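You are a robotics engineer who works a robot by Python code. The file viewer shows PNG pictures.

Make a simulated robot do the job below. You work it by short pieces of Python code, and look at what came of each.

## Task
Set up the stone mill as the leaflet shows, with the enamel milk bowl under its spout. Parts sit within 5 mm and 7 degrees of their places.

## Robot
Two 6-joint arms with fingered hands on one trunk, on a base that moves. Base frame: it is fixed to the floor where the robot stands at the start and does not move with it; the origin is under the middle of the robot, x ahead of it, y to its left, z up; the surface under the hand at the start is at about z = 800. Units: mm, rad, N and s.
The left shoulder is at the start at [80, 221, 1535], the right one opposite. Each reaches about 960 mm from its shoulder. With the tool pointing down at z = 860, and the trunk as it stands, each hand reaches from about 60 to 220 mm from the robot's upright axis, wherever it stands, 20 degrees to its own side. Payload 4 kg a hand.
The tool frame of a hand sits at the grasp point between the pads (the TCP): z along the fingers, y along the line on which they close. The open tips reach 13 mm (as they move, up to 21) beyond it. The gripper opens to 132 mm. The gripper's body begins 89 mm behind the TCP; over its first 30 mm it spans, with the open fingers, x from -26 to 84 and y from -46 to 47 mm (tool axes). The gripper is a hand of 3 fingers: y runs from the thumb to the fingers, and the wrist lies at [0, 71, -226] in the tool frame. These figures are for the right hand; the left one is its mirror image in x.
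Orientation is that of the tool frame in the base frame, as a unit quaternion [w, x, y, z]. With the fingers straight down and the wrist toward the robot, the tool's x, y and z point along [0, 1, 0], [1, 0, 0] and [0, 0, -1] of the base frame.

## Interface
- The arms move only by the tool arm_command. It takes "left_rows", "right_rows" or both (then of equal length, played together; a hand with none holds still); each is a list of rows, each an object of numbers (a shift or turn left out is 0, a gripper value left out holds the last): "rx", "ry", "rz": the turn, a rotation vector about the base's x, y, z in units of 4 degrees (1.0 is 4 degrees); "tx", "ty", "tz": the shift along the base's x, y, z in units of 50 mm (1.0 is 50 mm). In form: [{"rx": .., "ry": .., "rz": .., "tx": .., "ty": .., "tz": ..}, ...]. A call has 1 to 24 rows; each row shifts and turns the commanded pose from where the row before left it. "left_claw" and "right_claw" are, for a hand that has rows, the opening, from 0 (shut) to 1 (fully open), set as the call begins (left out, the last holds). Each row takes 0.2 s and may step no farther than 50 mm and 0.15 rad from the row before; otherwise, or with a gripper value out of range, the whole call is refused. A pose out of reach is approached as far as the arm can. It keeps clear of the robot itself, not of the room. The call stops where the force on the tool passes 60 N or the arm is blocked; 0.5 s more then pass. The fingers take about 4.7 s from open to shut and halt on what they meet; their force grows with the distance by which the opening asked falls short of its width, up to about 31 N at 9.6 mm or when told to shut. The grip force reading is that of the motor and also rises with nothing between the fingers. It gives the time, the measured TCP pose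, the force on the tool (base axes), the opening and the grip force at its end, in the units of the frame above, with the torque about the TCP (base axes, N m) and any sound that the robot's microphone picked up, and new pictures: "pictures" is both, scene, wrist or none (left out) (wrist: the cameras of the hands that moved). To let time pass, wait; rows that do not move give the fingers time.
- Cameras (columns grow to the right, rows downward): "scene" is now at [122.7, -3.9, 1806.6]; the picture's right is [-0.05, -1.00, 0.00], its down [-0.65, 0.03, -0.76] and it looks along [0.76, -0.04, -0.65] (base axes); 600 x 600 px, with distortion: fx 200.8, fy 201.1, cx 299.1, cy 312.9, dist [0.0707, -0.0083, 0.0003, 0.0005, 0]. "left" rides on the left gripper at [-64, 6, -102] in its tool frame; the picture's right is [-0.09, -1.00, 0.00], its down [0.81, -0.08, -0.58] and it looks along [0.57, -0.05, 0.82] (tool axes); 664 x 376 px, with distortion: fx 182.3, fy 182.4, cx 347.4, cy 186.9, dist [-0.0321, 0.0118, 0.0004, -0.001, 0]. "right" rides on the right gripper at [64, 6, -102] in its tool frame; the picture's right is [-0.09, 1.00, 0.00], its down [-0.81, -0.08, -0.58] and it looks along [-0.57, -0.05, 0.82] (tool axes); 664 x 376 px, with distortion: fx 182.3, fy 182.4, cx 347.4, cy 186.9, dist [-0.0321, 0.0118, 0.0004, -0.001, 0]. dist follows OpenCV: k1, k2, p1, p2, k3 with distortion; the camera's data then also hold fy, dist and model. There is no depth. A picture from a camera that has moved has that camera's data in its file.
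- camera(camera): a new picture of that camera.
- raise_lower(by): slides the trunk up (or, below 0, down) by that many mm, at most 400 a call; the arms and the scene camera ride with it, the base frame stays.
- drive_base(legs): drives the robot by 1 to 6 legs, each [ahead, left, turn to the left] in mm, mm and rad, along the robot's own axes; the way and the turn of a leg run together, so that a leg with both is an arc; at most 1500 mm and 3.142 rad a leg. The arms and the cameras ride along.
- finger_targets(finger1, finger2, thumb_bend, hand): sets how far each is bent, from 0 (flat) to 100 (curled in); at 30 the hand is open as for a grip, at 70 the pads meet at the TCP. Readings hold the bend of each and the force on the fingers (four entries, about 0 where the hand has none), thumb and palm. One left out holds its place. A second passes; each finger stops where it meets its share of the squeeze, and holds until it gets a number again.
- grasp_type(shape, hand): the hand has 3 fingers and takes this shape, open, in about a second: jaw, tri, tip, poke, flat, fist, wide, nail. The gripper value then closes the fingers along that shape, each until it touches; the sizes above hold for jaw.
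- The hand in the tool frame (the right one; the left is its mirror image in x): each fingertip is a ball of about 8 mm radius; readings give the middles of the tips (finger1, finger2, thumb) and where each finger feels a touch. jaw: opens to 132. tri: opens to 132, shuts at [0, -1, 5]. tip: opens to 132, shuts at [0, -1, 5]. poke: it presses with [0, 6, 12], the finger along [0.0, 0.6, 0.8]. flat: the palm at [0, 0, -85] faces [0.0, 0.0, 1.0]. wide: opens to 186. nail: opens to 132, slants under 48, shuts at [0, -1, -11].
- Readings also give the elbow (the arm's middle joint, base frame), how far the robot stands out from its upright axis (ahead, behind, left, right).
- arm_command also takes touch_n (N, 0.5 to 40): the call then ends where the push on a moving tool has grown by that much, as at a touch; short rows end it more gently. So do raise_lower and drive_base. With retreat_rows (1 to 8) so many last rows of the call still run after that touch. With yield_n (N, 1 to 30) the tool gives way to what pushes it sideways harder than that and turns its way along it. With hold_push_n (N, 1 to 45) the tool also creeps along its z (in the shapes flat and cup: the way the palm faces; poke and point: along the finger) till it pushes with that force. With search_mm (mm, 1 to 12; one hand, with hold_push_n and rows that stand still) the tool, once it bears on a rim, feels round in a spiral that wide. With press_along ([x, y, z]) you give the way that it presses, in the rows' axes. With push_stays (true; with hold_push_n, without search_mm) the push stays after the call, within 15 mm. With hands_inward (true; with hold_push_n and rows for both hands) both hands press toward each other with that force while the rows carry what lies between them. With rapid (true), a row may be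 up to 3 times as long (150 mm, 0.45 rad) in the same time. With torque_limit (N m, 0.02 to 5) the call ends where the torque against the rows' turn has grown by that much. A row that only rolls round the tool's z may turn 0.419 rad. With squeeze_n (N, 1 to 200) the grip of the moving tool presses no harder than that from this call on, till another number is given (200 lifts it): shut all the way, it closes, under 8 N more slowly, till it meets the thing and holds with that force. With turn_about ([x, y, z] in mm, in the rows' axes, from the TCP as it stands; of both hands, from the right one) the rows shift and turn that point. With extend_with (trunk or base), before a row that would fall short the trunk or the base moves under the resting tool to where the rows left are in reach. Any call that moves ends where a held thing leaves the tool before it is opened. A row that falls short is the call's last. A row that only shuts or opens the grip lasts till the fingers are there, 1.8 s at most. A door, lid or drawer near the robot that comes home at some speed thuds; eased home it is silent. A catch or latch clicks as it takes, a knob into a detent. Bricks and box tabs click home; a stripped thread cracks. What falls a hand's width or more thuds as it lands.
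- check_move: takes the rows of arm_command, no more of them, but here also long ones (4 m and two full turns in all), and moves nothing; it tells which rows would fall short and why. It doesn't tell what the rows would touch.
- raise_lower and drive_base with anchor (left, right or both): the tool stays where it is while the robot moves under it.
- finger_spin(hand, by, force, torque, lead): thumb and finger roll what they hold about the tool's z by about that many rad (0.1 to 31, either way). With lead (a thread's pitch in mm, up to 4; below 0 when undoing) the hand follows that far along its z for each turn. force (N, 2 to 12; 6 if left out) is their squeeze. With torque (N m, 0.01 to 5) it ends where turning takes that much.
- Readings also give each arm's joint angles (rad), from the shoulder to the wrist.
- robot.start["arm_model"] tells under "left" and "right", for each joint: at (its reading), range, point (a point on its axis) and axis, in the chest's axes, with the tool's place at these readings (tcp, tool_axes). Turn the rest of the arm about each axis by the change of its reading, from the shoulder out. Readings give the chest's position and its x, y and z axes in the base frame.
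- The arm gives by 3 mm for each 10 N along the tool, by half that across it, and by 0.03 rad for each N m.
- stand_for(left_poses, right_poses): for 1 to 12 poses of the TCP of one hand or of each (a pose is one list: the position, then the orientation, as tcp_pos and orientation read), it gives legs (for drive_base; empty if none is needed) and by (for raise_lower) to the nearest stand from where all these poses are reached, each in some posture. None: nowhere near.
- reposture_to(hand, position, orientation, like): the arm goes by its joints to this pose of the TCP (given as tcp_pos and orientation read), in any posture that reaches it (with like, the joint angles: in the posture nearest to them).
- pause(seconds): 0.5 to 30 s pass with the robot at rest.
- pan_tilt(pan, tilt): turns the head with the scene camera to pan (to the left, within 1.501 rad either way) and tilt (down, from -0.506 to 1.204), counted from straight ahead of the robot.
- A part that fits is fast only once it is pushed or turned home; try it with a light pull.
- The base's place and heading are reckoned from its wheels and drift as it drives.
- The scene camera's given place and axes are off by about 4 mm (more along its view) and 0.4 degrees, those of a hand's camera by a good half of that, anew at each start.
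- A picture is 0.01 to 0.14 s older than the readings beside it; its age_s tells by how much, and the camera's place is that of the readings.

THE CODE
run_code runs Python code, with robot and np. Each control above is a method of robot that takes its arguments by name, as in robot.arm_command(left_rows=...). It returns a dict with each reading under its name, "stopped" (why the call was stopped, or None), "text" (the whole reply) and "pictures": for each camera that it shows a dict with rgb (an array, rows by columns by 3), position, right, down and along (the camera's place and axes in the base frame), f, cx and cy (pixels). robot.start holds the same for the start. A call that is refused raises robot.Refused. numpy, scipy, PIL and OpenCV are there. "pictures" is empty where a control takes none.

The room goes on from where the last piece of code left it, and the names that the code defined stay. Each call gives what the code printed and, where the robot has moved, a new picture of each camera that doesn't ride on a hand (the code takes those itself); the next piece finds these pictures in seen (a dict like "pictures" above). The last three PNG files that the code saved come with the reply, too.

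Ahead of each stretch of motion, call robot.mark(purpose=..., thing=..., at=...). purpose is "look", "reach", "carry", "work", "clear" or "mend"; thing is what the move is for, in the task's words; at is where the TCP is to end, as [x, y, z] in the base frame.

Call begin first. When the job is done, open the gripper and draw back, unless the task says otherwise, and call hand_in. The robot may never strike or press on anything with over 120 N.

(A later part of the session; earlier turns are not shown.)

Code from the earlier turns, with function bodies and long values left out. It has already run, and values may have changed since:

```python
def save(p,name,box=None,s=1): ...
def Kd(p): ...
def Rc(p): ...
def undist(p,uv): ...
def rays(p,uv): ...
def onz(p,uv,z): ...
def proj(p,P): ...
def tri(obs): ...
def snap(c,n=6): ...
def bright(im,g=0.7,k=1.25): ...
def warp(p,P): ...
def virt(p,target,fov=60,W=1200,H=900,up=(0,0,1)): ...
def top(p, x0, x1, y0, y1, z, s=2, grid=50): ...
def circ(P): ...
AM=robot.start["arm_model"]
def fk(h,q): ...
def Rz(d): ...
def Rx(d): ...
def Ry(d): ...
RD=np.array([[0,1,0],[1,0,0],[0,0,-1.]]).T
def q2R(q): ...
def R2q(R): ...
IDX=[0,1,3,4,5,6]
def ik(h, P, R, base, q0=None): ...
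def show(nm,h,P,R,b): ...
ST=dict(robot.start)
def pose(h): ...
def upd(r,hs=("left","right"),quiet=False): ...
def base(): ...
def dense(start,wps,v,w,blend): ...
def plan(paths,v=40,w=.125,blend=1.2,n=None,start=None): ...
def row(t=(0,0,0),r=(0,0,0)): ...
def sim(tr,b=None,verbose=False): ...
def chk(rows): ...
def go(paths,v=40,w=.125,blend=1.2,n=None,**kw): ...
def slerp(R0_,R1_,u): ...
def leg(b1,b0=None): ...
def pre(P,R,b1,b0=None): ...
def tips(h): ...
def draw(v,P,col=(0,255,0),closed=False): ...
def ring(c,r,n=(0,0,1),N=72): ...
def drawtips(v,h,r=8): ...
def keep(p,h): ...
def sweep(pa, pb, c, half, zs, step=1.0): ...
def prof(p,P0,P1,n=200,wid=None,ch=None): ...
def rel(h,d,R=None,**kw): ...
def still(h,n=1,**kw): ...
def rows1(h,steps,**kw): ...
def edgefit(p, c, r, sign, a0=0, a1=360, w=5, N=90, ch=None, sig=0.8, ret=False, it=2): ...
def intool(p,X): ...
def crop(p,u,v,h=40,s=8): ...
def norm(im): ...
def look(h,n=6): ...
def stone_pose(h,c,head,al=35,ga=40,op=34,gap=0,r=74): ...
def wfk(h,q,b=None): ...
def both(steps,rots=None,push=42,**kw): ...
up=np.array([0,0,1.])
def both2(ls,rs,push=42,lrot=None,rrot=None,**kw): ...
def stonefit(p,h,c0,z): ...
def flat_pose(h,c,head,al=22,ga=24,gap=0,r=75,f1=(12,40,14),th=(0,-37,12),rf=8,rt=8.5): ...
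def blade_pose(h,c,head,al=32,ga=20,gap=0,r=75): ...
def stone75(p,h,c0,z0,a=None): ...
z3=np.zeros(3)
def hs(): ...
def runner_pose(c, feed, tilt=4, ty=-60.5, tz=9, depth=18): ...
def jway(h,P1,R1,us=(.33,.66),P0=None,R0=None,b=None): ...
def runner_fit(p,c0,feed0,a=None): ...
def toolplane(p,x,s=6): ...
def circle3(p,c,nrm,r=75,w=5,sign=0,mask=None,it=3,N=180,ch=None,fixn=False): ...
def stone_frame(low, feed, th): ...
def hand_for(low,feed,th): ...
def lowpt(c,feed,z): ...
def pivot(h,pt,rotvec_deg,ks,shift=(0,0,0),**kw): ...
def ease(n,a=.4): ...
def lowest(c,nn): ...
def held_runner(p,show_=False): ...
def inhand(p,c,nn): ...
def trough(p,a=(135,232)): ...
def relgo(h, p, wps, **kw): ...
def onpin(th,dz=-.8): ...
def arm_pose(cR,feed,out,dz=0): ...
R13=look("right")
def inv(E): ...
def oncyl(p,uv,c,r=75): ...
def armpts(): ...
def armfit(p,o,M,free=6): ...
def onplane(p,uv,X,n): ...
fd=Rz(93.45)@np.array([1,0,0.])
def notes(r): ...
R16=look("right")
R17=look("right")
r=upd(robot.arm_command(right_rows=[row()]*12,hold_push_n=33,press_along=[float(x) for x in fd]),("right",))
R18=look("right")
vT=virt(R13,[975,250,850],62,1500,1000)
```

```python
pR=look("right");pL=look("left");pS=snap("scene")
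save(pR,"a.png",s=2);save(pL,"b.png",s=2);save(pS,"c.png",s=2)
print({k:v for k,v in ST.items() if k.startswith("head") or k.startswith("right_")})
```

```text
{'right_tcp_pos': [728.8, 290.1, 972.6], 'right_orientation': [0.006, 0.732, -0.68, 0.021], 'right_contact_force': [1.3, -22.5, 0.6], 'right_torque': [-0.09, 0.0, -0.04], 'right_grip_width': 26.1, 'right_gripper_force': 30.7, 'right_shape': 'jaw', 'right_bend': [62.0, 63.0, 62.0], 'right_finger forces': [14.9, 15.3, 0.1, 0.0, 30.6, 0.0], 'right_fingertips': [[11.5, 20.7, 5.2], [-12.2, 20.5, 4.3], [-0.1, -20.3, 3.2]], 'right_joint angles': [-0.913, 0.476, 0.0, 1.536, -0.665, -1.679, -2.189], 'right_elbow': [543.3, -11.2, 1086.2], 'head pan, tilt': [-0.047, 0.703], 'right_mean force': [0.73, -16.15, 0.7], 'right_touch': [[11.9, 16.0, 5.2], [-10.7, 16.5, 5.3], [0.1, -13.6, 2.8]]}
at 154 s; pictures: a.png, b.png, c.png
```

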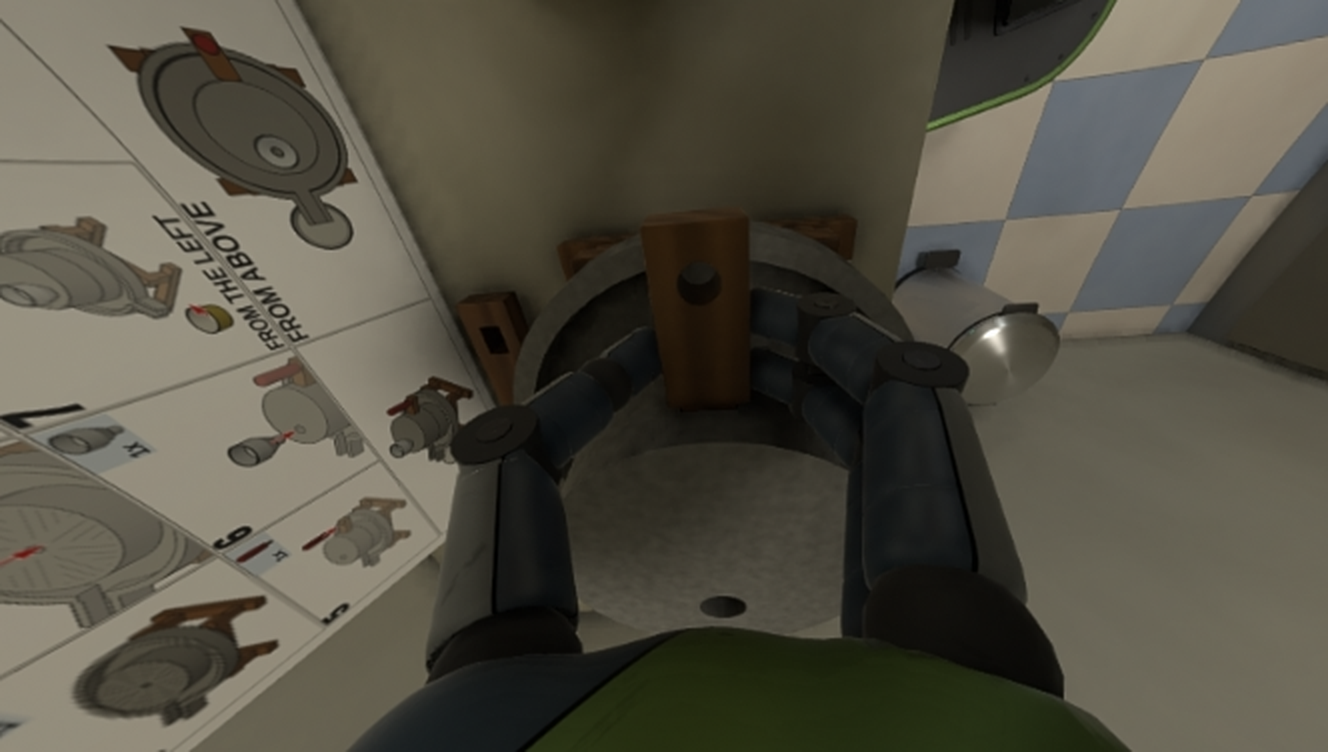

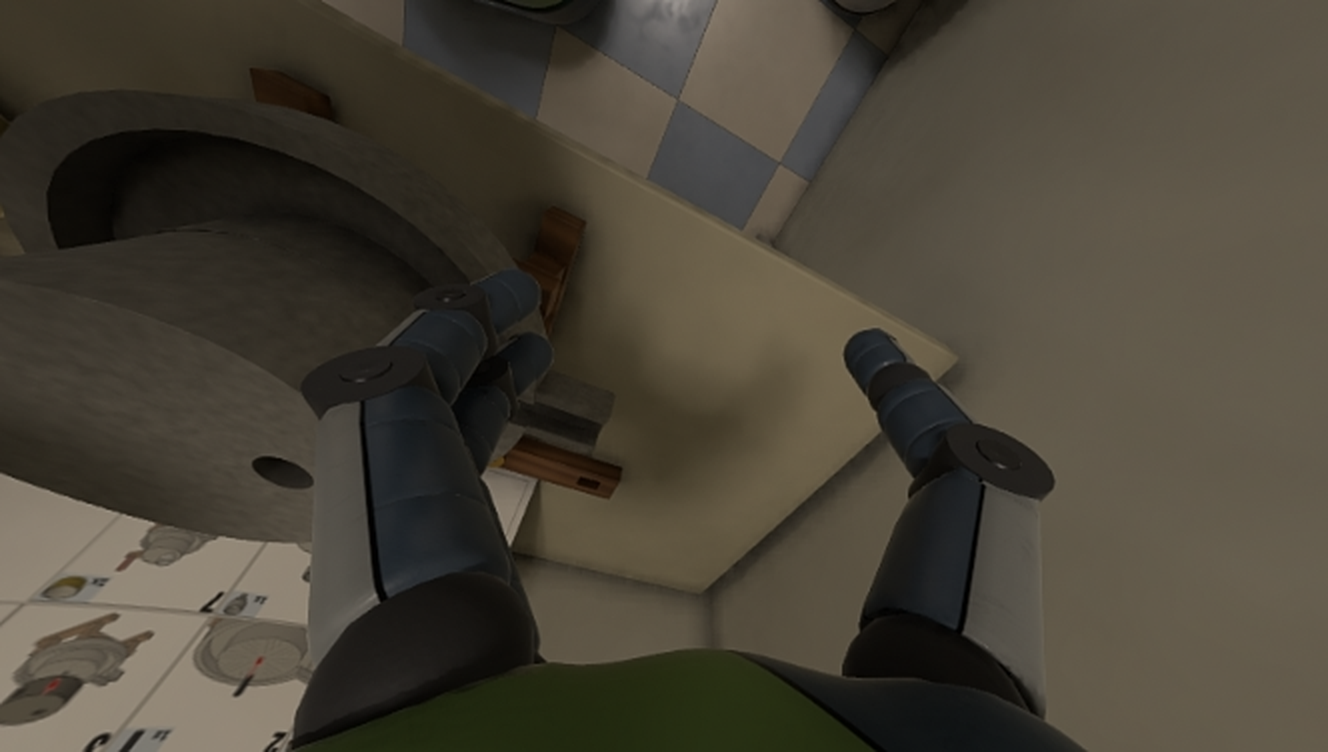

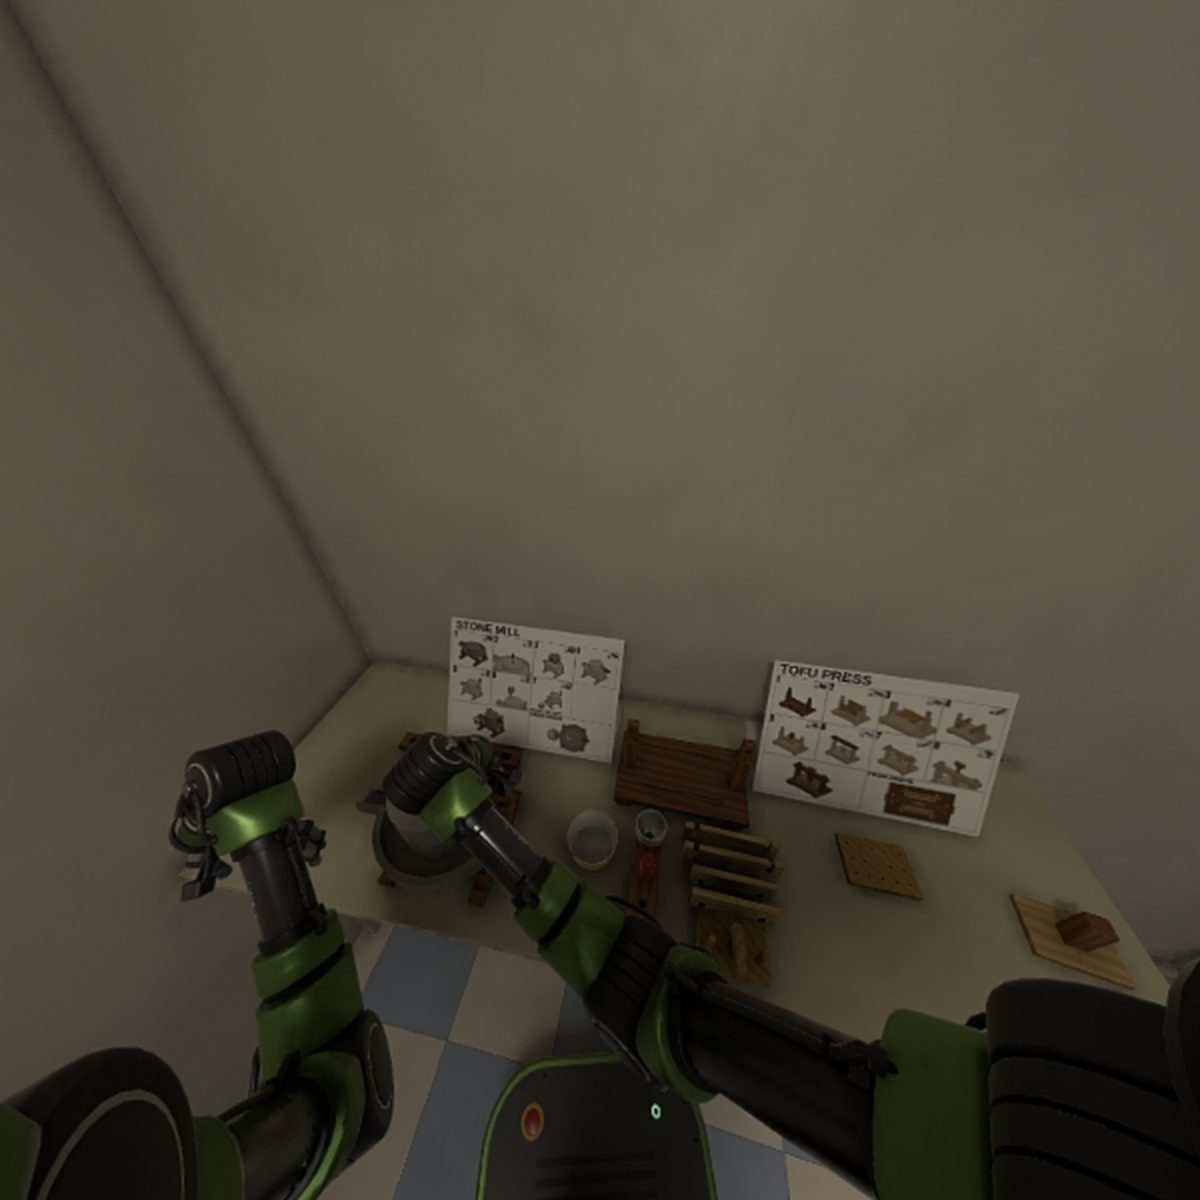

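```python
RK=look("right",16)
SK=snap("scene",12)
# leaflet corners in the scene picture
save(bright(SK["rgb"][295:395,210:325]),"a.png",s=10)
vK=virt(RK,[975,250,850],62,1500,1000);save(vK,"b.png")
vT=virt(R13,[975,250,850],62,1500,1000);save(vT,"c.png")
print(RK["position"],R13["position"],SK["position"])
```

```text
[ 726.68  230.42 1080.73] [ 725.23  139.96 1081.17] [ 443.8    9.9 1673.6]
at 154 s; pictures: a.png, b.png, c.png
```

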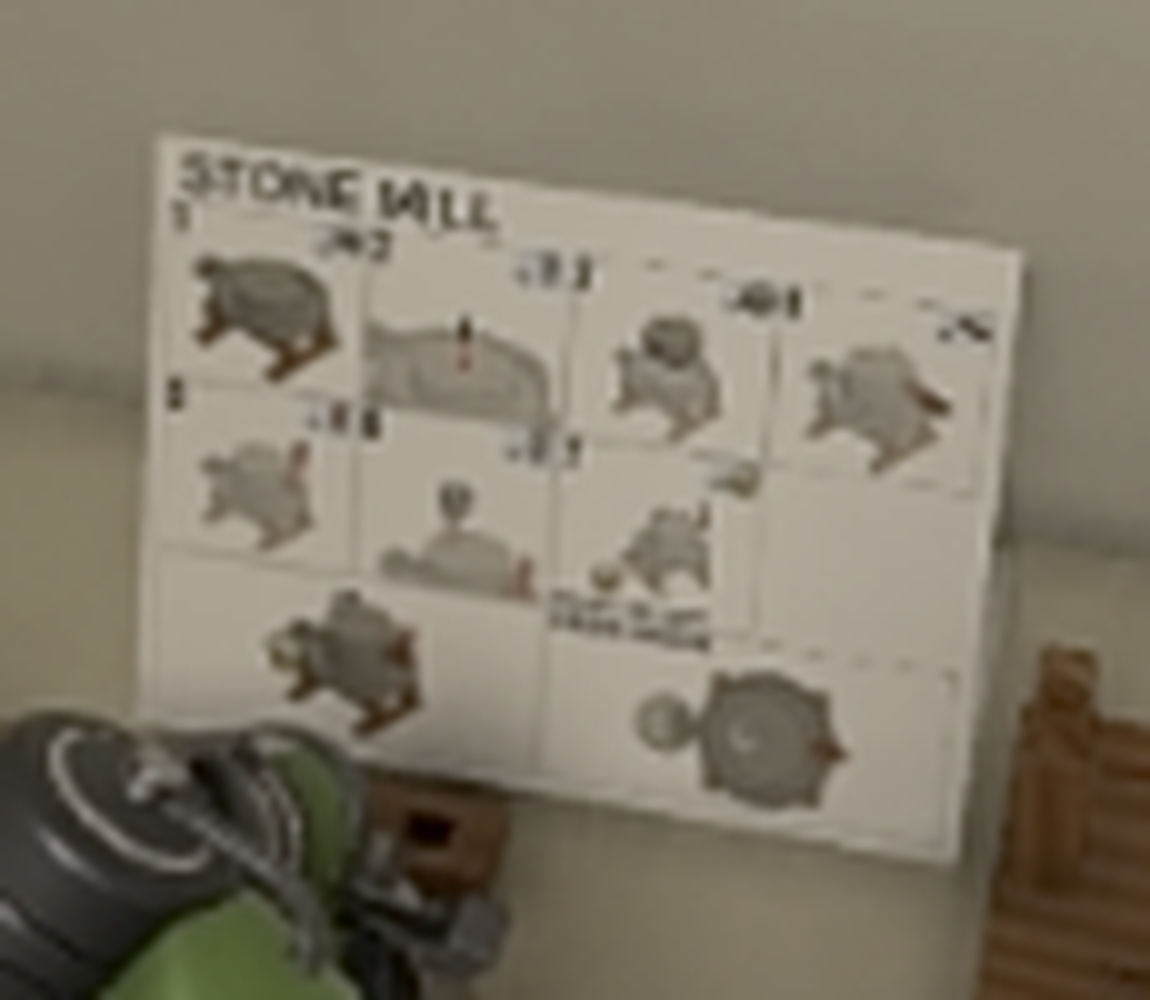

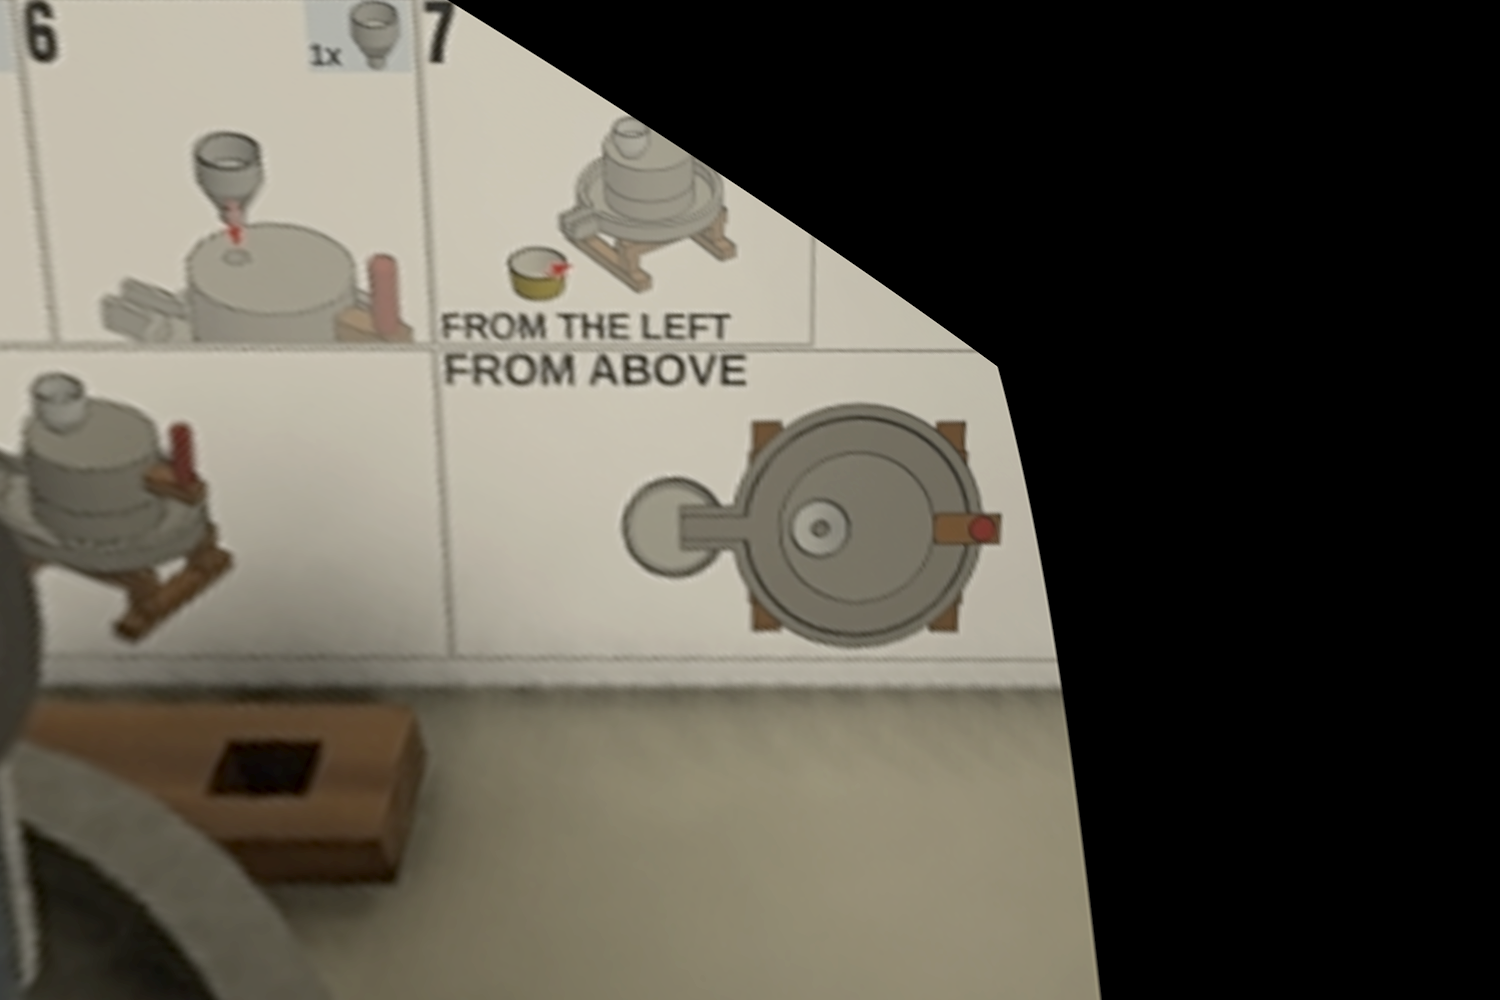

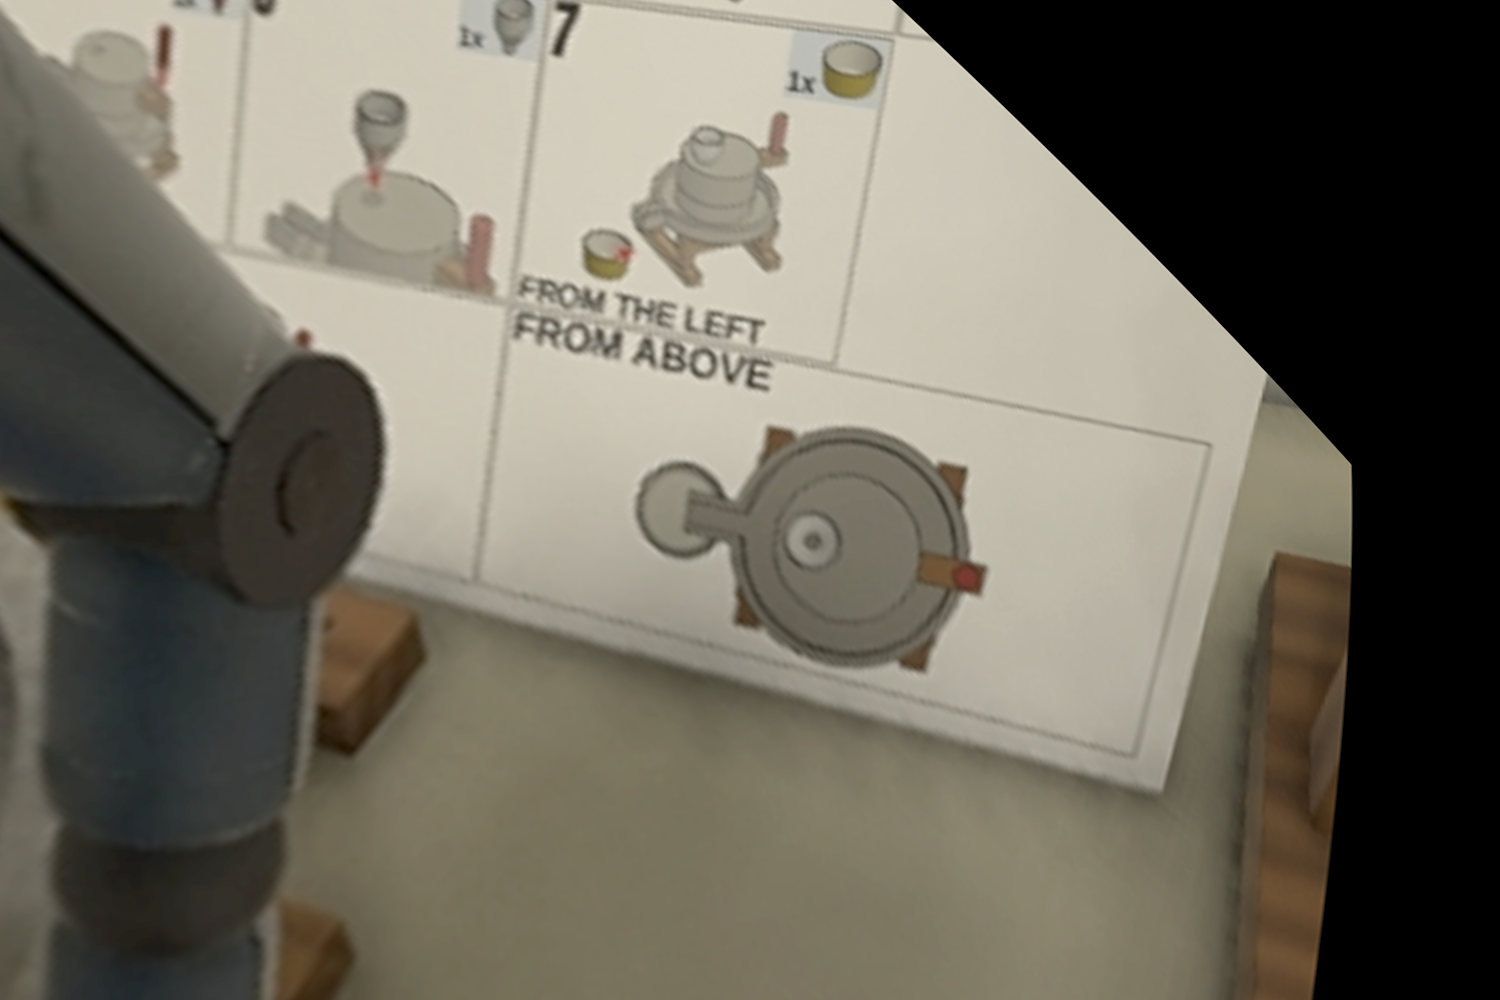

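```python
prs=[((753,421),(769,427)),((966,421),(967,468)),((958,630),(925,671)),((752,630),(734,623)),((433,349),(508,306)),((452,657),(475,582)),((812,344),(834,362)),((980,529),(965,577)),((820,528),(812,540)),((55,344),(230,244))]
X=[]
for a,b in prs:
    x,e=tri([(vK,a),(vT,b)]);X.append(x);print(x.round(1),e)
X=np.array(X);c=X.mean(0);n=np.linalg.svd(X-c)[2][2];n*=-np.sign(n[0]);print(c,n)
# normal from the panel's rectangle in vT
Q=np.array([(508,308),(1211,444),(1135,755),(475,582)],float);D=rays(vT,Q)
e1=np.cross(np.cross(D[0],D[1]),np.cross(D[3],D[2]));e1/=np.linalg.norm(e1);e1*=-np.sign(e1[1])
e2=np.cross(np.cross(D[0],D[3]),np.cross(D[1],D[2]));e2/=np.linalg.norm(e2);e2*=-np.sign(e2[2])
print(e1,e2,e1@e2,np.cross(e2,e1))
nL=np.cross(e2,e1);nL/=np.linalg.norm(nL);e2=np.cross(e1,nL)
def leaf(p,c0,w=130,h=90,s=11):
    u,v=np.meshgrid(np.arange(-w/2,w/2,1/s),np.arange(-h/2,h/2,1/s))
    return bright(warp(p,c0+u[...,None]*e1+v[...,None]*e2))
c0=X[8]
A=leaf(RK,c0);B=leaf(R13,c0)
save(A,"a.png");save(B,"b.png")
```

```text
[989.1 250.3 866.3] [0.1, 0.1]
[992.2 192.9 867.5] [0.1, 0.1]
[962.4 190.6 816.6] [0.2, 0.2]
[959.  248.2 815.3] [0.2, 0.2]
[990.8 336.  884.2] [0.1, 0.1]
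[948.  332.2 808.9] [0.3, 0.3]
[999.3 235.3 885.8] [0.5, 0.5]
[979.  186.5 840.3] [0.2, 0.2]
[974.8 230.6 841.5] [0.3, 0.3]
[987.4 439.2 883.2] [0.7, 0.7]
[978.2  264.17 850.95] [-0.86 -0.06  0.5 ]
[ 0.06 -1.    0.01] [-0.49 -0.04 -0.87] -0.001791235805364497 [-0.87 -0.05  0.49]
at 154 s; pictures: a.png, b.png
```

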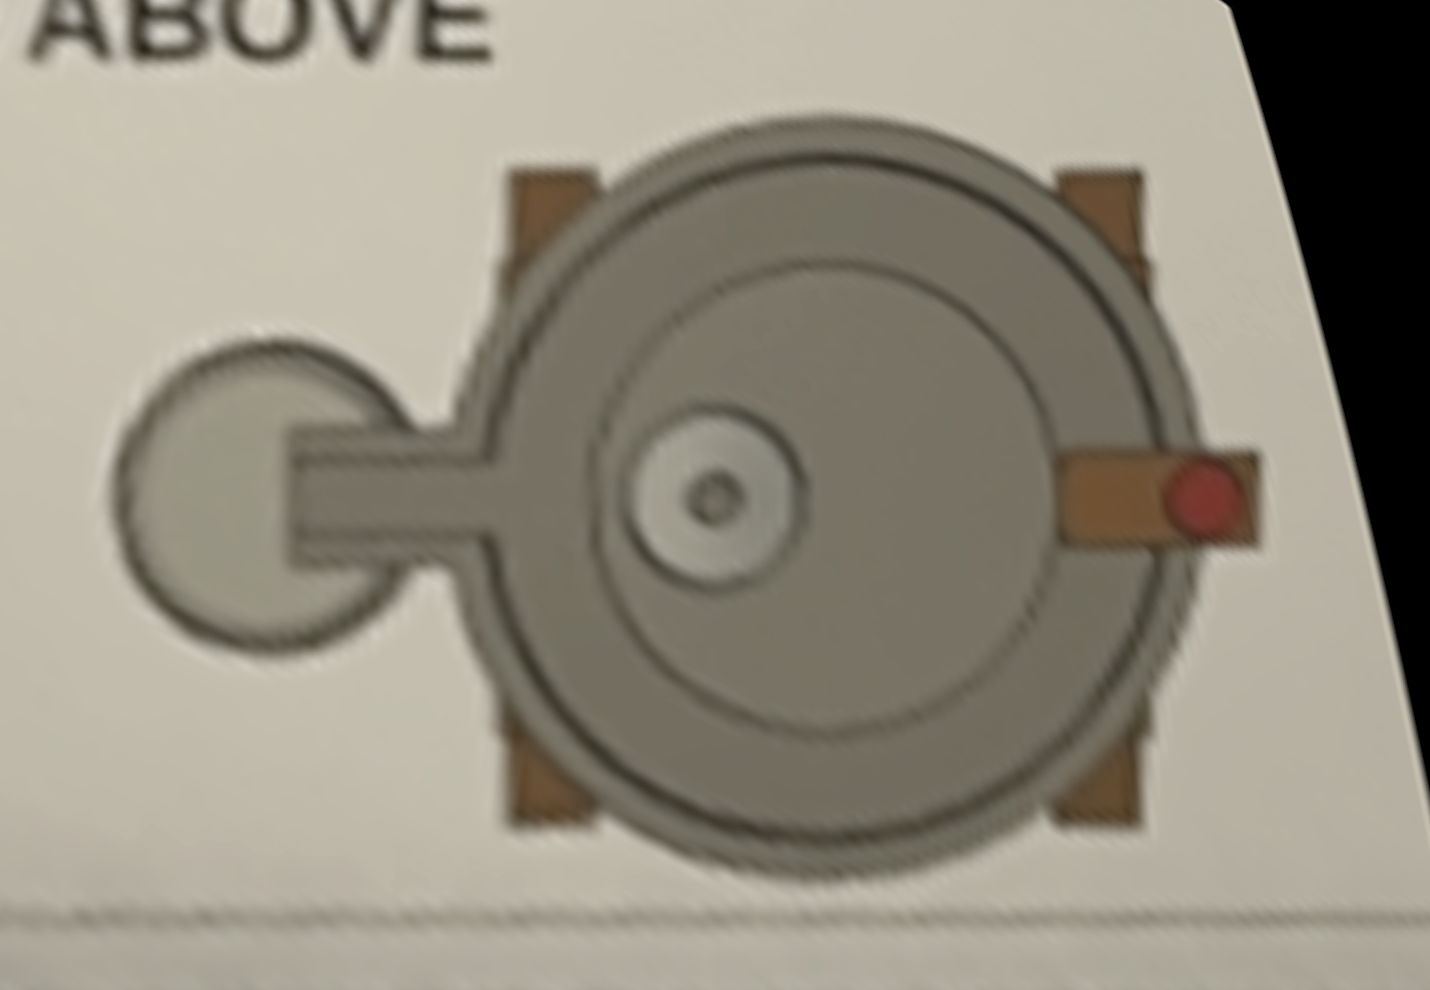

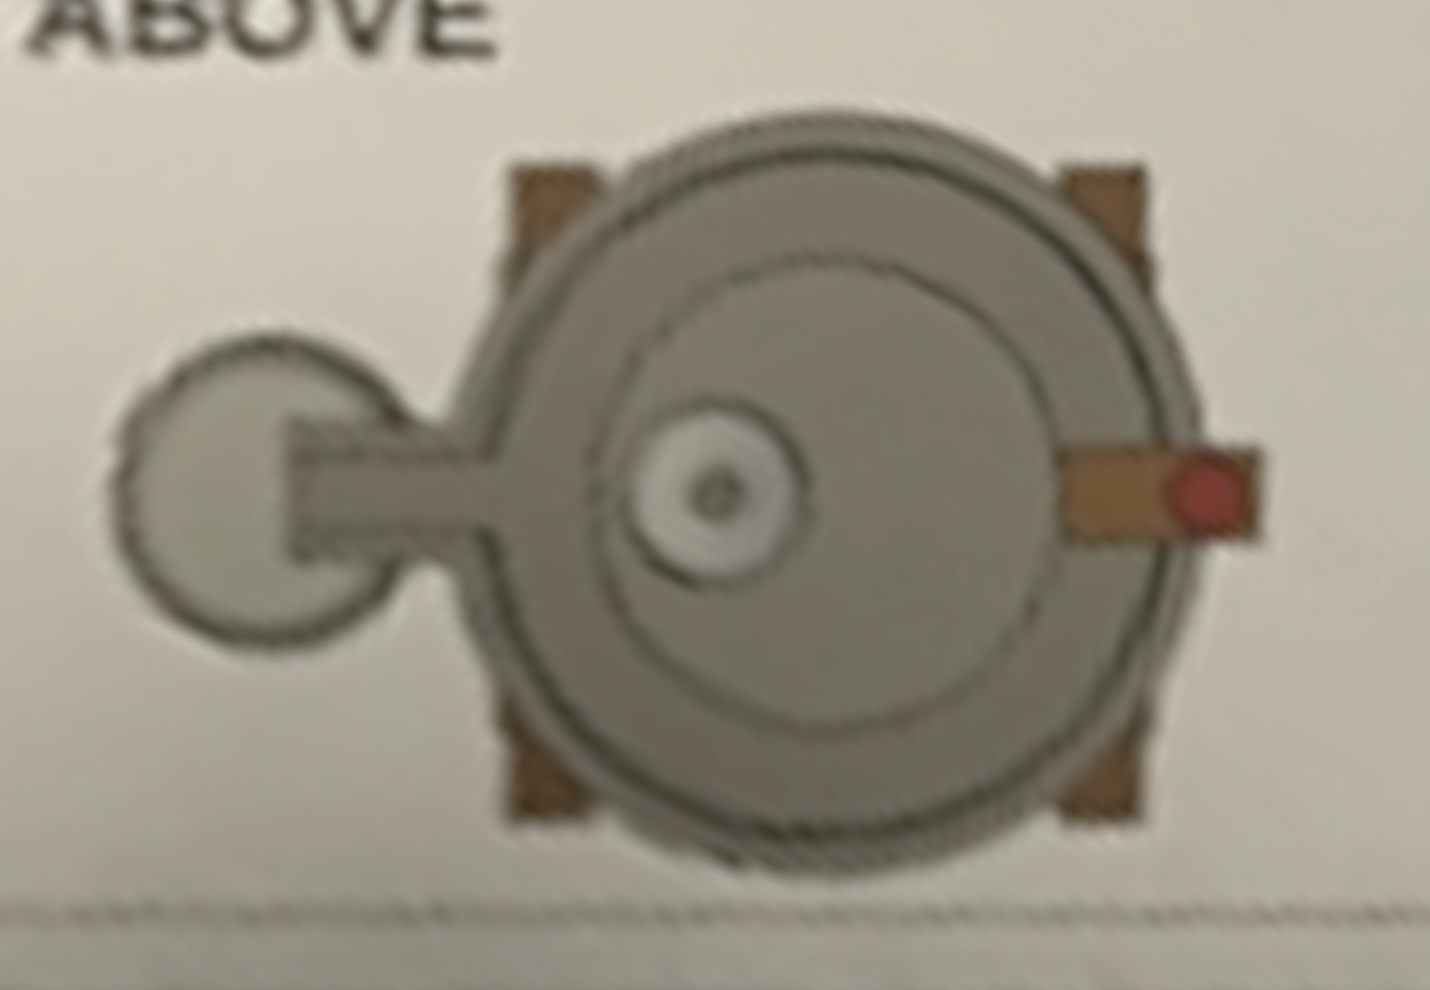

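```python
b=base()
for th in (95,110,125,140,160):
    show(f"handle{th}","right",[745,4,880],Rz(th)@RD,b)
    show(f"hole{th}","right",[728.5,267.5,1035],Rz(th)@RD,b)
    show(f"holeH{th}","right",[728.5,267.5,1100],Rz(th)@RD,b)
    show(f"hop{th}","right",[812,8,865],Rz(th)@RD,b)
    show(f"feed{th}","right",[719,423,1035],Rz(th)@RD,b)
    show(f"feedH{th}","right",[719,423,1110],Rz(th)@RD,b)
print(edgefit(RK,[728.5,267.5,976.5],6.2,0,w=3,ch=(1,0,-1)))
save(top(SK,600,1000,-150,250,860,s=2.5),"a.png")
```

```text
handle95  right  err  72.7 marg 0.00 [-0.43 -0.1   1.92 -0.62 -2.01 -1.19] elbow [ 479. -204. 1025.] wrist [ 730.   26. 1075.]
hole95    right  err  94.3 marg 0.00 [-0.81  1.29  0.03 -0.36 -2.01 -0.61] elbow [ 635.  130. 1337.] wrist [ 773.  423. 1220.]
holeH95   right  err 123.2 marg 0.00 [-0.8   1.37  0.03 -0.38 -2.01 -0.68] elbow [ 642.  132. 1367.] wrist [ 787.  430. 1275.]
hop95     right  err  46.1 marg 0.00 [-0.36  0.09  1.7  -0.65 -2.01 -1.25] elbow [ 535. -160. 1033.] wrist [ 802.   54. 1072.]
feed95    right  err  24.4 marg 0.00 [-0.93  1.35  0.07 -0.29 -2.01 -0.46] elbow [ 597.  149. 1358.] wrist [ 703.  464. 1271.]
feedH95   right  err  38.1 marg 0.00 [-0.92  1.45  0.03 -0.3  -2.01 -0.5 ] elbow [ 600.  151. 1396.] wrist [ 710.  470. 1331.]
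handle110 right  err  37.7 marg 0.00 [-0.49 -0.07  1.95 -0.7  -2.01 -1.42] elbow [ 485. -198. 1025.] wrist [ 719.   45. 1093.]
hole110   right  err  93.4 marg 0.00 [-0.85  1.31  0.03 -0.49 -2.01 -0.84] elbow [ 624.  136. 1343.] wrist [ 753.  435. 1230.]
holeH110  right  err 113.3 marg 0.00 [-0.83  1.39  0.03 -0.51 -2.01 -0.92] elbow [ 632.  137. 1374.] wrist [ 769.  441. 1288.]
hop110    right  err   8.4 marg 0.00 [-0.41  0.1   1.75 -0.72 -2.01 -1.47] elbow [ 534. -156. 1033.] wrist [ 787.   70. 1091.]
feed110   right  err  15.7 marg 0.00 [-0.95  1.28  0.21 -0.44 -2.01 -0.74] elbow [ 588.  148. 1333.] wrist [ 689.  471. 1270.]
feedH110  right  err  12.5 marg 0.00 [-0.95  1.46  0.03 -0.45 -2.01 -0.75] elbow [ 590.  154. 1401.] wrist [ 692.  477. 1340.]
handle125 right  err   0.1 marg 0.00 [-0.55 -0.06  1.98 -0.75 -2.01 -1.62] elbow [ 489. -193. 1026.] wrist [ 704.   62. 1111.]
hole125   right  err 100.3 marg 0.00 [-0.84  0.6   1.37 -0.76 -2.01 -1.47] elbow [ 575.   18. 1115.] wrist [ 706.  321. 1213.]
holeH125  right  err 131.6 marg 0.00 [-0.85  0.64  1.46 -0.85 -2.01 -1.6 ] elbow [ 579.   28. 1125.] wrist [ 703.  317. 1265.]
hop125    right  err   0.0 marg 0.12 [-0.43  0.06  1.81 -0.73 -1.89 -1.67] elbow [ 523. -164. 1030.] wrist [ 771.   66. 1096.]
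feed125   right  err   5.8 marg 0.10 [-0.97  1.28  0.21 -0.56 -1.91 -0.97] elbow [ 581.  150. 1331.] wrist [ 676.  474. 1267.]
feedH125  right  err   0.1 marg 0.00 [-0.97  1.47  0.03 -0.56 -1.93 -0.98] elbow [ 583.  156. 1401.] wrist [ 678.  481. 1341.]
handle140 right  err   0.0 marg 0.16 [-0.56 -0.11  2.03 -0.73 -1.85 -1.81] elbow [ 477. -207. 1025.] wrist [ 691.   49. 1111.]
hole140   right  err  58.6 marg 0.00 [-0.87  0.56  1.5  -0.81 -2.01 -1.7 ] elbow [ 564.   10. 1106.] wrist [ 683.  307. 1235.]
holeH140  right  err  88.6 marg 0.00 [-0.87  0.62  1.56 -0.88 -2.01 -1.83] elbow [ 570.   25. 1119.] wrist [ 681.  305. 1285.]
hop140    right  err   0.0 marg 0.28 [-0.43  0.01  1.86 -0.7  -1.73 -1.87] elbow [ 510. -176. 1028.] wrist [ 758.   53. 1096.]
feed140   right  err   0.0 marg 0.11 [-0.98  1.13  0.51 -0.66 -1.9  -1.28] elbow [ 573.  137. 1278.] wrist [ 665.  468. 1266.]
feedH140  right  err   6.1 marg 0.00 [-0.98  1.21  0.57 -0.7  -2.01 -1.38] elbow [ 575.  145. 1305.] wrist [ 667.  475. 1339.]
handle160 right  err   0.0 marg 0.38 [-0.54 -0.17  2.1  -0.64 -1.63 -2.07] elbow [ 461. -225. 1026.] wrist [ 679.   28. 1111.]
hole160   right  err   3.8 marg 0.00 [-0.9   0.54  1.63 -0.79 -2.01 -1.99] elbow [ 557.    7. 1101.] wrist [ 662.  291. 1263.]
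holeH160  right  err  34.7 marg 0.00 [-0.89  0.61  1.67 -0.83 -2.01 -2.1 ] elbow [ 564.   24. 1116.] wrist [ 663.  290. 1311.]
hop160    right  err   0.0 marg 0.49 [-0.41 -0.05  1.93 -0.6  -1.52 -2.15] elbow [ 494. -192. 1026.] wrist [ 746.   32. 1096.]
feed160   right  err   0.0 marg 0.21 [-0.99  0.99  0.8  -0.71 -1.8  -1.65] elbow [ 564.  117. 1227.] wrist [ 653.  447. 1266.]
feedH160  right  err   0.0 marg 0.09 [-0.99  1.05  0.9  -0.74 -1.91 -1.76] elbow [ 567.  127. 1249.] wrist [ 653.  447. 1341.]
(array([728.66, 266.28,   6.51]), 0.09, 90)
at 154 s; pictures: a.png
```

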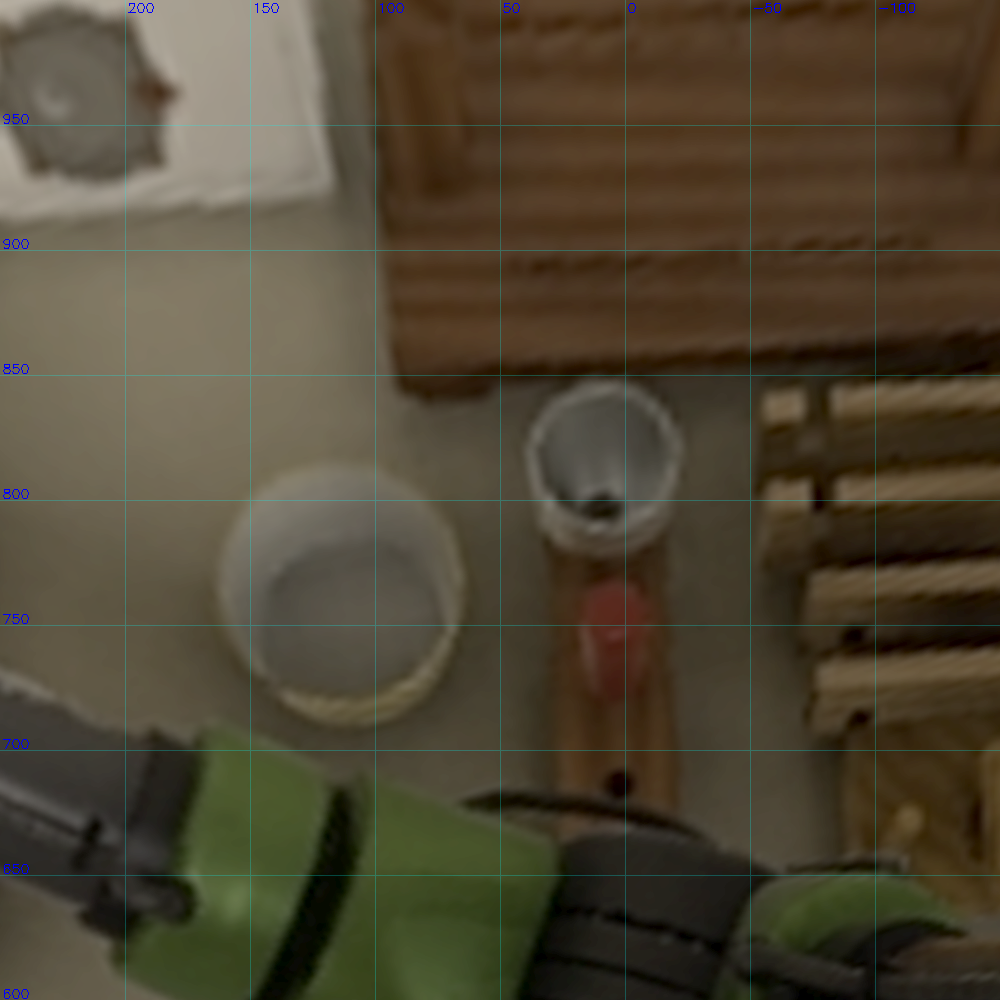

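```python
def mg(h,P,R,b):
    q,e,m,pts=ik(h,P,R,b,ST[h+"_joint angles"])
    return f"{'X' if e>1 else ' '}{m:4.2f}/{q[IDX][2]:4.2f}"
print(np.array(AM["right"]["range"])[IDX])
for cz in (1401,1450,1480,1510):
    b=base()[:3]+[cz];print(cz)
    for th in (110,125,140,160,184,200,215):
        print("  ",th,[mg("right",P,Rz(th)@RD,b) for P in ([745,4,878],[745,4,950],[728.5,267.5,1030],[728.5,267.5,1100],[812,8,862],[812,8,940],[719,423,1030],[719,423,1110])])
```

```text
[[-1.87  1.87]
 [-1.15  2.16]
 [ 0.03  2.57]
 [-2.86  2.86]
 [-2.01  2.01]
 [-3.    3.  ]]
1401
   110 ['X0.00/1.95', 'X0.00/2.12', 'X0.00/0.03', 'X0.00/0.03', 'X0.00/1.74', 'X0.00/1.92', 'X0.00/0.21', 'X0.00/0.03']
   125 [' 0.00/1.98', 'X0.00/2.15', 'X0.00/1.36', 'X0.00/1.46', ' 0.13/1.80', 'X0.00/1.97', 'X0.11/0.21', ' 0.00/0.03']
   140 [' 0.16/2.03', ' 0.00/2.18', 'X0.00/1.49', 'X0.00/1.56', ' 0.29/1.86', ' 0.11/2.02', ' 0.12/0.50', 'X0.00/0.57']
   160 [' 0.38/2.09', ' 0.20/2.25', 'X0.00/1.62', 'X0.00/1.67', ' 0.50/1.92', ' 0.30/2.09', ' 0.22/0.80', ' 0.09/0.90']
   184 [' 0.41/2.15', ' 0.25/2.31', ' 0.19/1.74', ' 0.06/1.80', ' 0.45/1.98', ' 0.36/2.15', ' 0.39/1.03', ' 0.26/1.11']
   200 [' 0.25/2.18', ' 0.19/2.34', ' 0.30/1.80', ' 0.15/1.86', ' 0.13/2.00', ' 0.09/2.17', ' 0.51/1.14', ' 0.37/1.21']
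   215 ['X0.00/2.19', 'X0.00/2.35', ' 0.27/1.84', ' 0.21/1.90', 'X0.00/2.01', 'X0.00/2.18', ' 0.46/1.22', ' 0.40/1.29']
1450
   110 ['X0.00/1.81', 'X0.00/2.00', 'X0.00/0.03', 'X0.00/0.03', ' 0.08/1.62', 'X0.00/1.81', 'X0.08/0.21', 'X0.00/0.13']
   125 [' 0.11/1.86', 'X0.00/2.04', 'X0.00/1.28', 'X0.00/1.39', ' 0.23/1.67', ' 0.06/1.87', 'X0.18/0.21', 'X0.06/0.21']
   140 [' 0.27/1.91', ' 0.11/2.08', 'X0.00/1.43', 'X0.00/1.52', ' 0.39/1.73', ' 0.22/1.92', 'X0.18/0.21', ' 0.05/0.59']
   160 [' 0.50/1.97', ' 0.33/2.15', ' 0.08/1.56', 'X0.00/1.64', ' 0.61/1.80', ' 0.43/1.99', ' 0.32/0.67', ' 0.17/0.85']
   184 [' 0.54/2.03', ' 0.36/2.21', ' 0.29/1.68', ' 0.15/1.76', ' 0.51/1.86', ' 0.42/2.05', ' 0.49/0.94', ' 0.34/1.07']
   200 [' 0.30/2.05', ' 0.23/2.23', ' 0.41/1.74', ' 0.25/1.82', ' 0.16/1.88', ' 0.12/2.07', ' 0.60/1.06', ' 0.45/1.18']
   215 ['X0.00/2.06', 'X0.00/2.24', ' 0.31/1.78', ' 0.25/1.87', 'X0.00/1.88', 'X0.00/2.08', ' 0.51/1.14', ' 0.44/1.25']
1480
   110 [' 0.02/1.73', 'X0.00/1.93', 'X0.00/0.26', 'X0.00/0.03', ' 0.15/1.53', 'X0.00/1.74', 'X0.13/0.21', 'X0.00/0.21']
   125 [' 0.18/1.78', ' 0.02/1.97', 'X0.00/1.23', 'X0.00/1.34', ' 0.30/1.59', ' 0.13/1.80', 'X0.18/0.21', 'X0.10/0.21']
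   140 [' 0.34/1.83', ' 0.18/2.01', 'X0.00/1.39', 'X0.00/1.48', ' 0.46/1.64', ' 0.29/1.85', 'X0.18/0.21', ' 0.12/0.50']
   160 [' 0.57/1.89', ' 0.40/2.08', ' 0.13/1.51', ' 0.01/1.61', ' 0.68/1.71', ' 0.50/1.92', ' 0.40/0.55', ' 0.22/0.80']
   184 [' 0.62/1.94', ' 0.43/2.14', ' 0.35/1.63', ' 0.21/1.73', ' 0.55/1.77', ' 0.45/1.98', ' 0.55/0.86', ' 0.39/1.03']
   200 [' 0.32/1.96', ' 0.26/2.16', ' 0.48/1.69', ' 0.32/1.79', ' 0.18/1.79', ' 0.13/2.00', ' 0.67/0.99', ' 0.50/1.14']
   215 ['X0.00/1.97', 'X0.00/2.17', ' 0.34/1.73', ' 0.28/1.83', 'X0.00/1.79', 'X0.00/2.01', ' 0.54/1.08', ' 0.46/1.22']
1510
   110 [' 0.09/1.64', 'X0.00/1.85', 'X0.00/0.58', 'X0.00/0.03', ' 0.22/1.43', ' 0.04/1.67', 'X0.18/0.21', 'X0.05/0.21']
   125 [' 0.24/1.69', ' 0.08/1.89', 'X0.00/1.19', 'X0.00/1.29', ' 0.37/1.49', ' 0.19/1.72', 'X0.18/0.21', 'X0.15/0.21']
   140 [' 0.41/1.74', ' 0.25/1.94', ' 0.01/1.35', 'X0.00/1.45', ' 0.53/1.55', ' 0.35/1.78', 'X0.18/0.21', ' 0.22/0.32']
   160 [' 0.64/1.80', ' 0.47/2.00', ' 0.19/1.45', ' 0.06/1.57', ' 0.75/1.62', ' 0.57/1.85', ' 0.24/0.28', ' 0.28/0.73']
   184 [' 0.71/1.85', ' 0.51/2.06', ' 0.42/1.57', ' 0.27/1.69', ' 0.59/1.68', ' 0.49/1.90', ' 0.62/0.77', ' 0.45/0.98']
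   200 [' 0.35/1.87', ' 0.28/2.08', ' 0.55/1.64', ' 0.39/1.75', ' 0.21/1.70', ' 0.15/1.93', ' 0.74/0.91', ' 0.56/1.10']
   215 ['X0.00/1.88', 'X0.00/2.09', ' 0.37/1.68', ' 0.31/1.80', 'X0.00/1.70', 'X0.00/1.93', ' 0.58/1.01', ' 0.49/1.17']
at 154 s; pictures: none, as the robot has not moved
```

```python
robot.mark(purpose="clear",thing="crank arm",at=[729,288,973])
r=rows1("right",[-4*fd,-4.5*fd])
```

```text
t 154.6 stopped: None {'right_touch': [[11.6, 16.3, 5.3], [-10.5, 15.9, 5.2], [0.5, -13.7, 2.6]], "right joints allow a turn about the tool's z of": [0.524, -0.873]}
  right [728.7 289.9 972.7] [0.004, 0.733, -0.68, 0.018] F [ 1.6 -8.5 -1.7] T [-0.07  0.04  0.  ] w 26.1 gf 31.8 ff [14.9, 15.0, 0.1, 0.0, 30.5, 0.0] q [-0.91  0.46  1.56 -0.66 -1.68 -2.19]
at 155 s; pictures: scene
```

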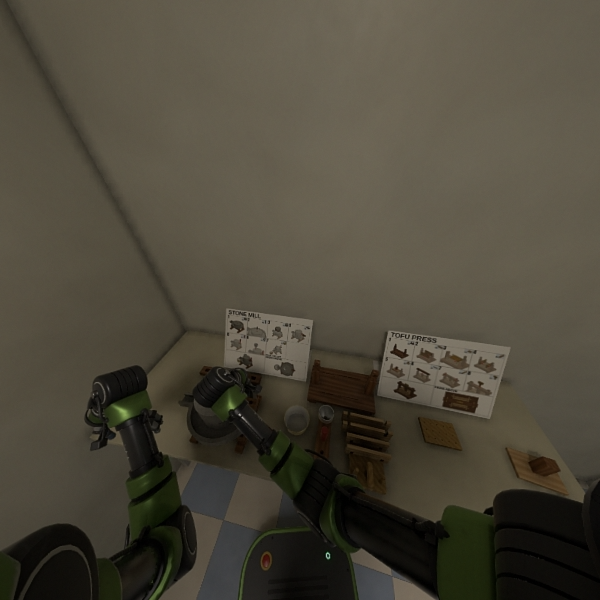

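```python
r=rows1("right",[-3*fd,0*fd,0*fd],right_claw=42/132)
p=look("right");print(p["tcp"][0],edgefit(p,[728.5,266.5,976.5],6.4,0,w=3,ch=(1,0,-1)));save(p,"a.png",s=2)
P,R=pose("right")
wp=[(P-8*fd+[0,0,32],None),([733,200,1010],Rz(176)@RD),([742,40,965],Rz(152)@RD),([745,4,928],Rz(145)@RD)]
rows,tr=plan({"right":wp});sim(tr,verbose=True);chk(rows)
```

```text
t 155.8 stopped: None {'left_mean force': [-0.2, 0.09, -0.16], 'right_mean force': [0.2, -0.84, -0.05], "right joints allow a turn about the tool's z of": [0.524, -0.873]}
  right [726.8 291.  974.2] [0.002, 0.734, -0.679, 0.016] F [ 0.   0.  -0.1] T [ 0.01 -0.01  0.  ] w 41.7 gf 0.1 ff [0.0, 0.1, 0.0, 0.0, 0.1, 0.0] q [-0.91  0.46  1.57 -0.66 -1.68 -2.19]
[727.3  290.99 974.16] (array([727.38, 265.85,   6.42]), 0.07, 90)
[727. 291. 974.] [-0.92  0.47  1.57 -0.66 -1.69 -2.19] el [ 545.  -14. 1084.] wr [ 652.  291. 1203.] 0.0
[727. 287. 990.] [-0.91  0.47  1.6  -0.66 -1.72 -2.22] el [ 546.  -12. 1086.] wr [ 652.  287. 1219.] 0.0
[ 729.  263. 1000.] [-0.89  0.44  1.7  -0.67 -1.78 -2.24] el [ 546.  -25. 1078.] wr [ 655.  264. 1230.] 0.0
[ 731.  229. 1008.] [-0.86  0.38  1.82 -0.68 -1.84 -2.25] el [ 545.  -44. 1068.] wr [ 659.  232. 1238.] 0.0
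[ 733.  190. 1004.] [-0.82  0.3   1.92 -0.69 -1.88 -2.24] el [ 540.  -70. 1056.] wr [ 663.  198. 1235.] 0.0
[736. 151. 996.] [-0.78  0.23  2.   -0.71 -1.91 -2.21] el [ 534.  -96. 1046.] wr [ 666.  165. 1227.] 0.0
[738. 113. 985.] [-0.74  0.15  2.07 -0.73 -1.94 -2.17] el [ 525. -122. 1037.] wr [ 670.  134. 1216.] 0.0
[740.  75. 974.] [-0.68  0.08  2.13 -0.75 -1.95 -2.12] el [ 515. -148. 1031.] wr [ 675.  102. 1205.] 0.0
[742.  40. 957.] [-0.63  0.    2.16 -0.75 -1.94 -2.07] el [ 502. -173. 1027.] wr [ 680.   74. 1188.] 0.0
[744.  15. 939.] [-0.58 -0.05  2.16 -0.75 -1.92 -2.01] el [ 490. -191. 1025.] wr [ 685.   53. 1170.] 0.0
[745.   4. 928.] [-0.56 -0.08  2.16 -0.74 -1.9  -1.97] el [ 484. -199. 1025.] wr [ 687.   45. 1159.] 0.0
sim right rows 10 worst err 0.0 min margin 0.06 [-0.56 -0.08  2.16 -0.74 -1.9  -1.97]
every row is in reach
right fingertips at the last pose, as now bent (base frame): [[716.0, 10.0, 922.0], [730.0, 29.0, 922.0], [771.0, -14.0, 924.0]]
at 156 s; pictures: scene, a.png
```

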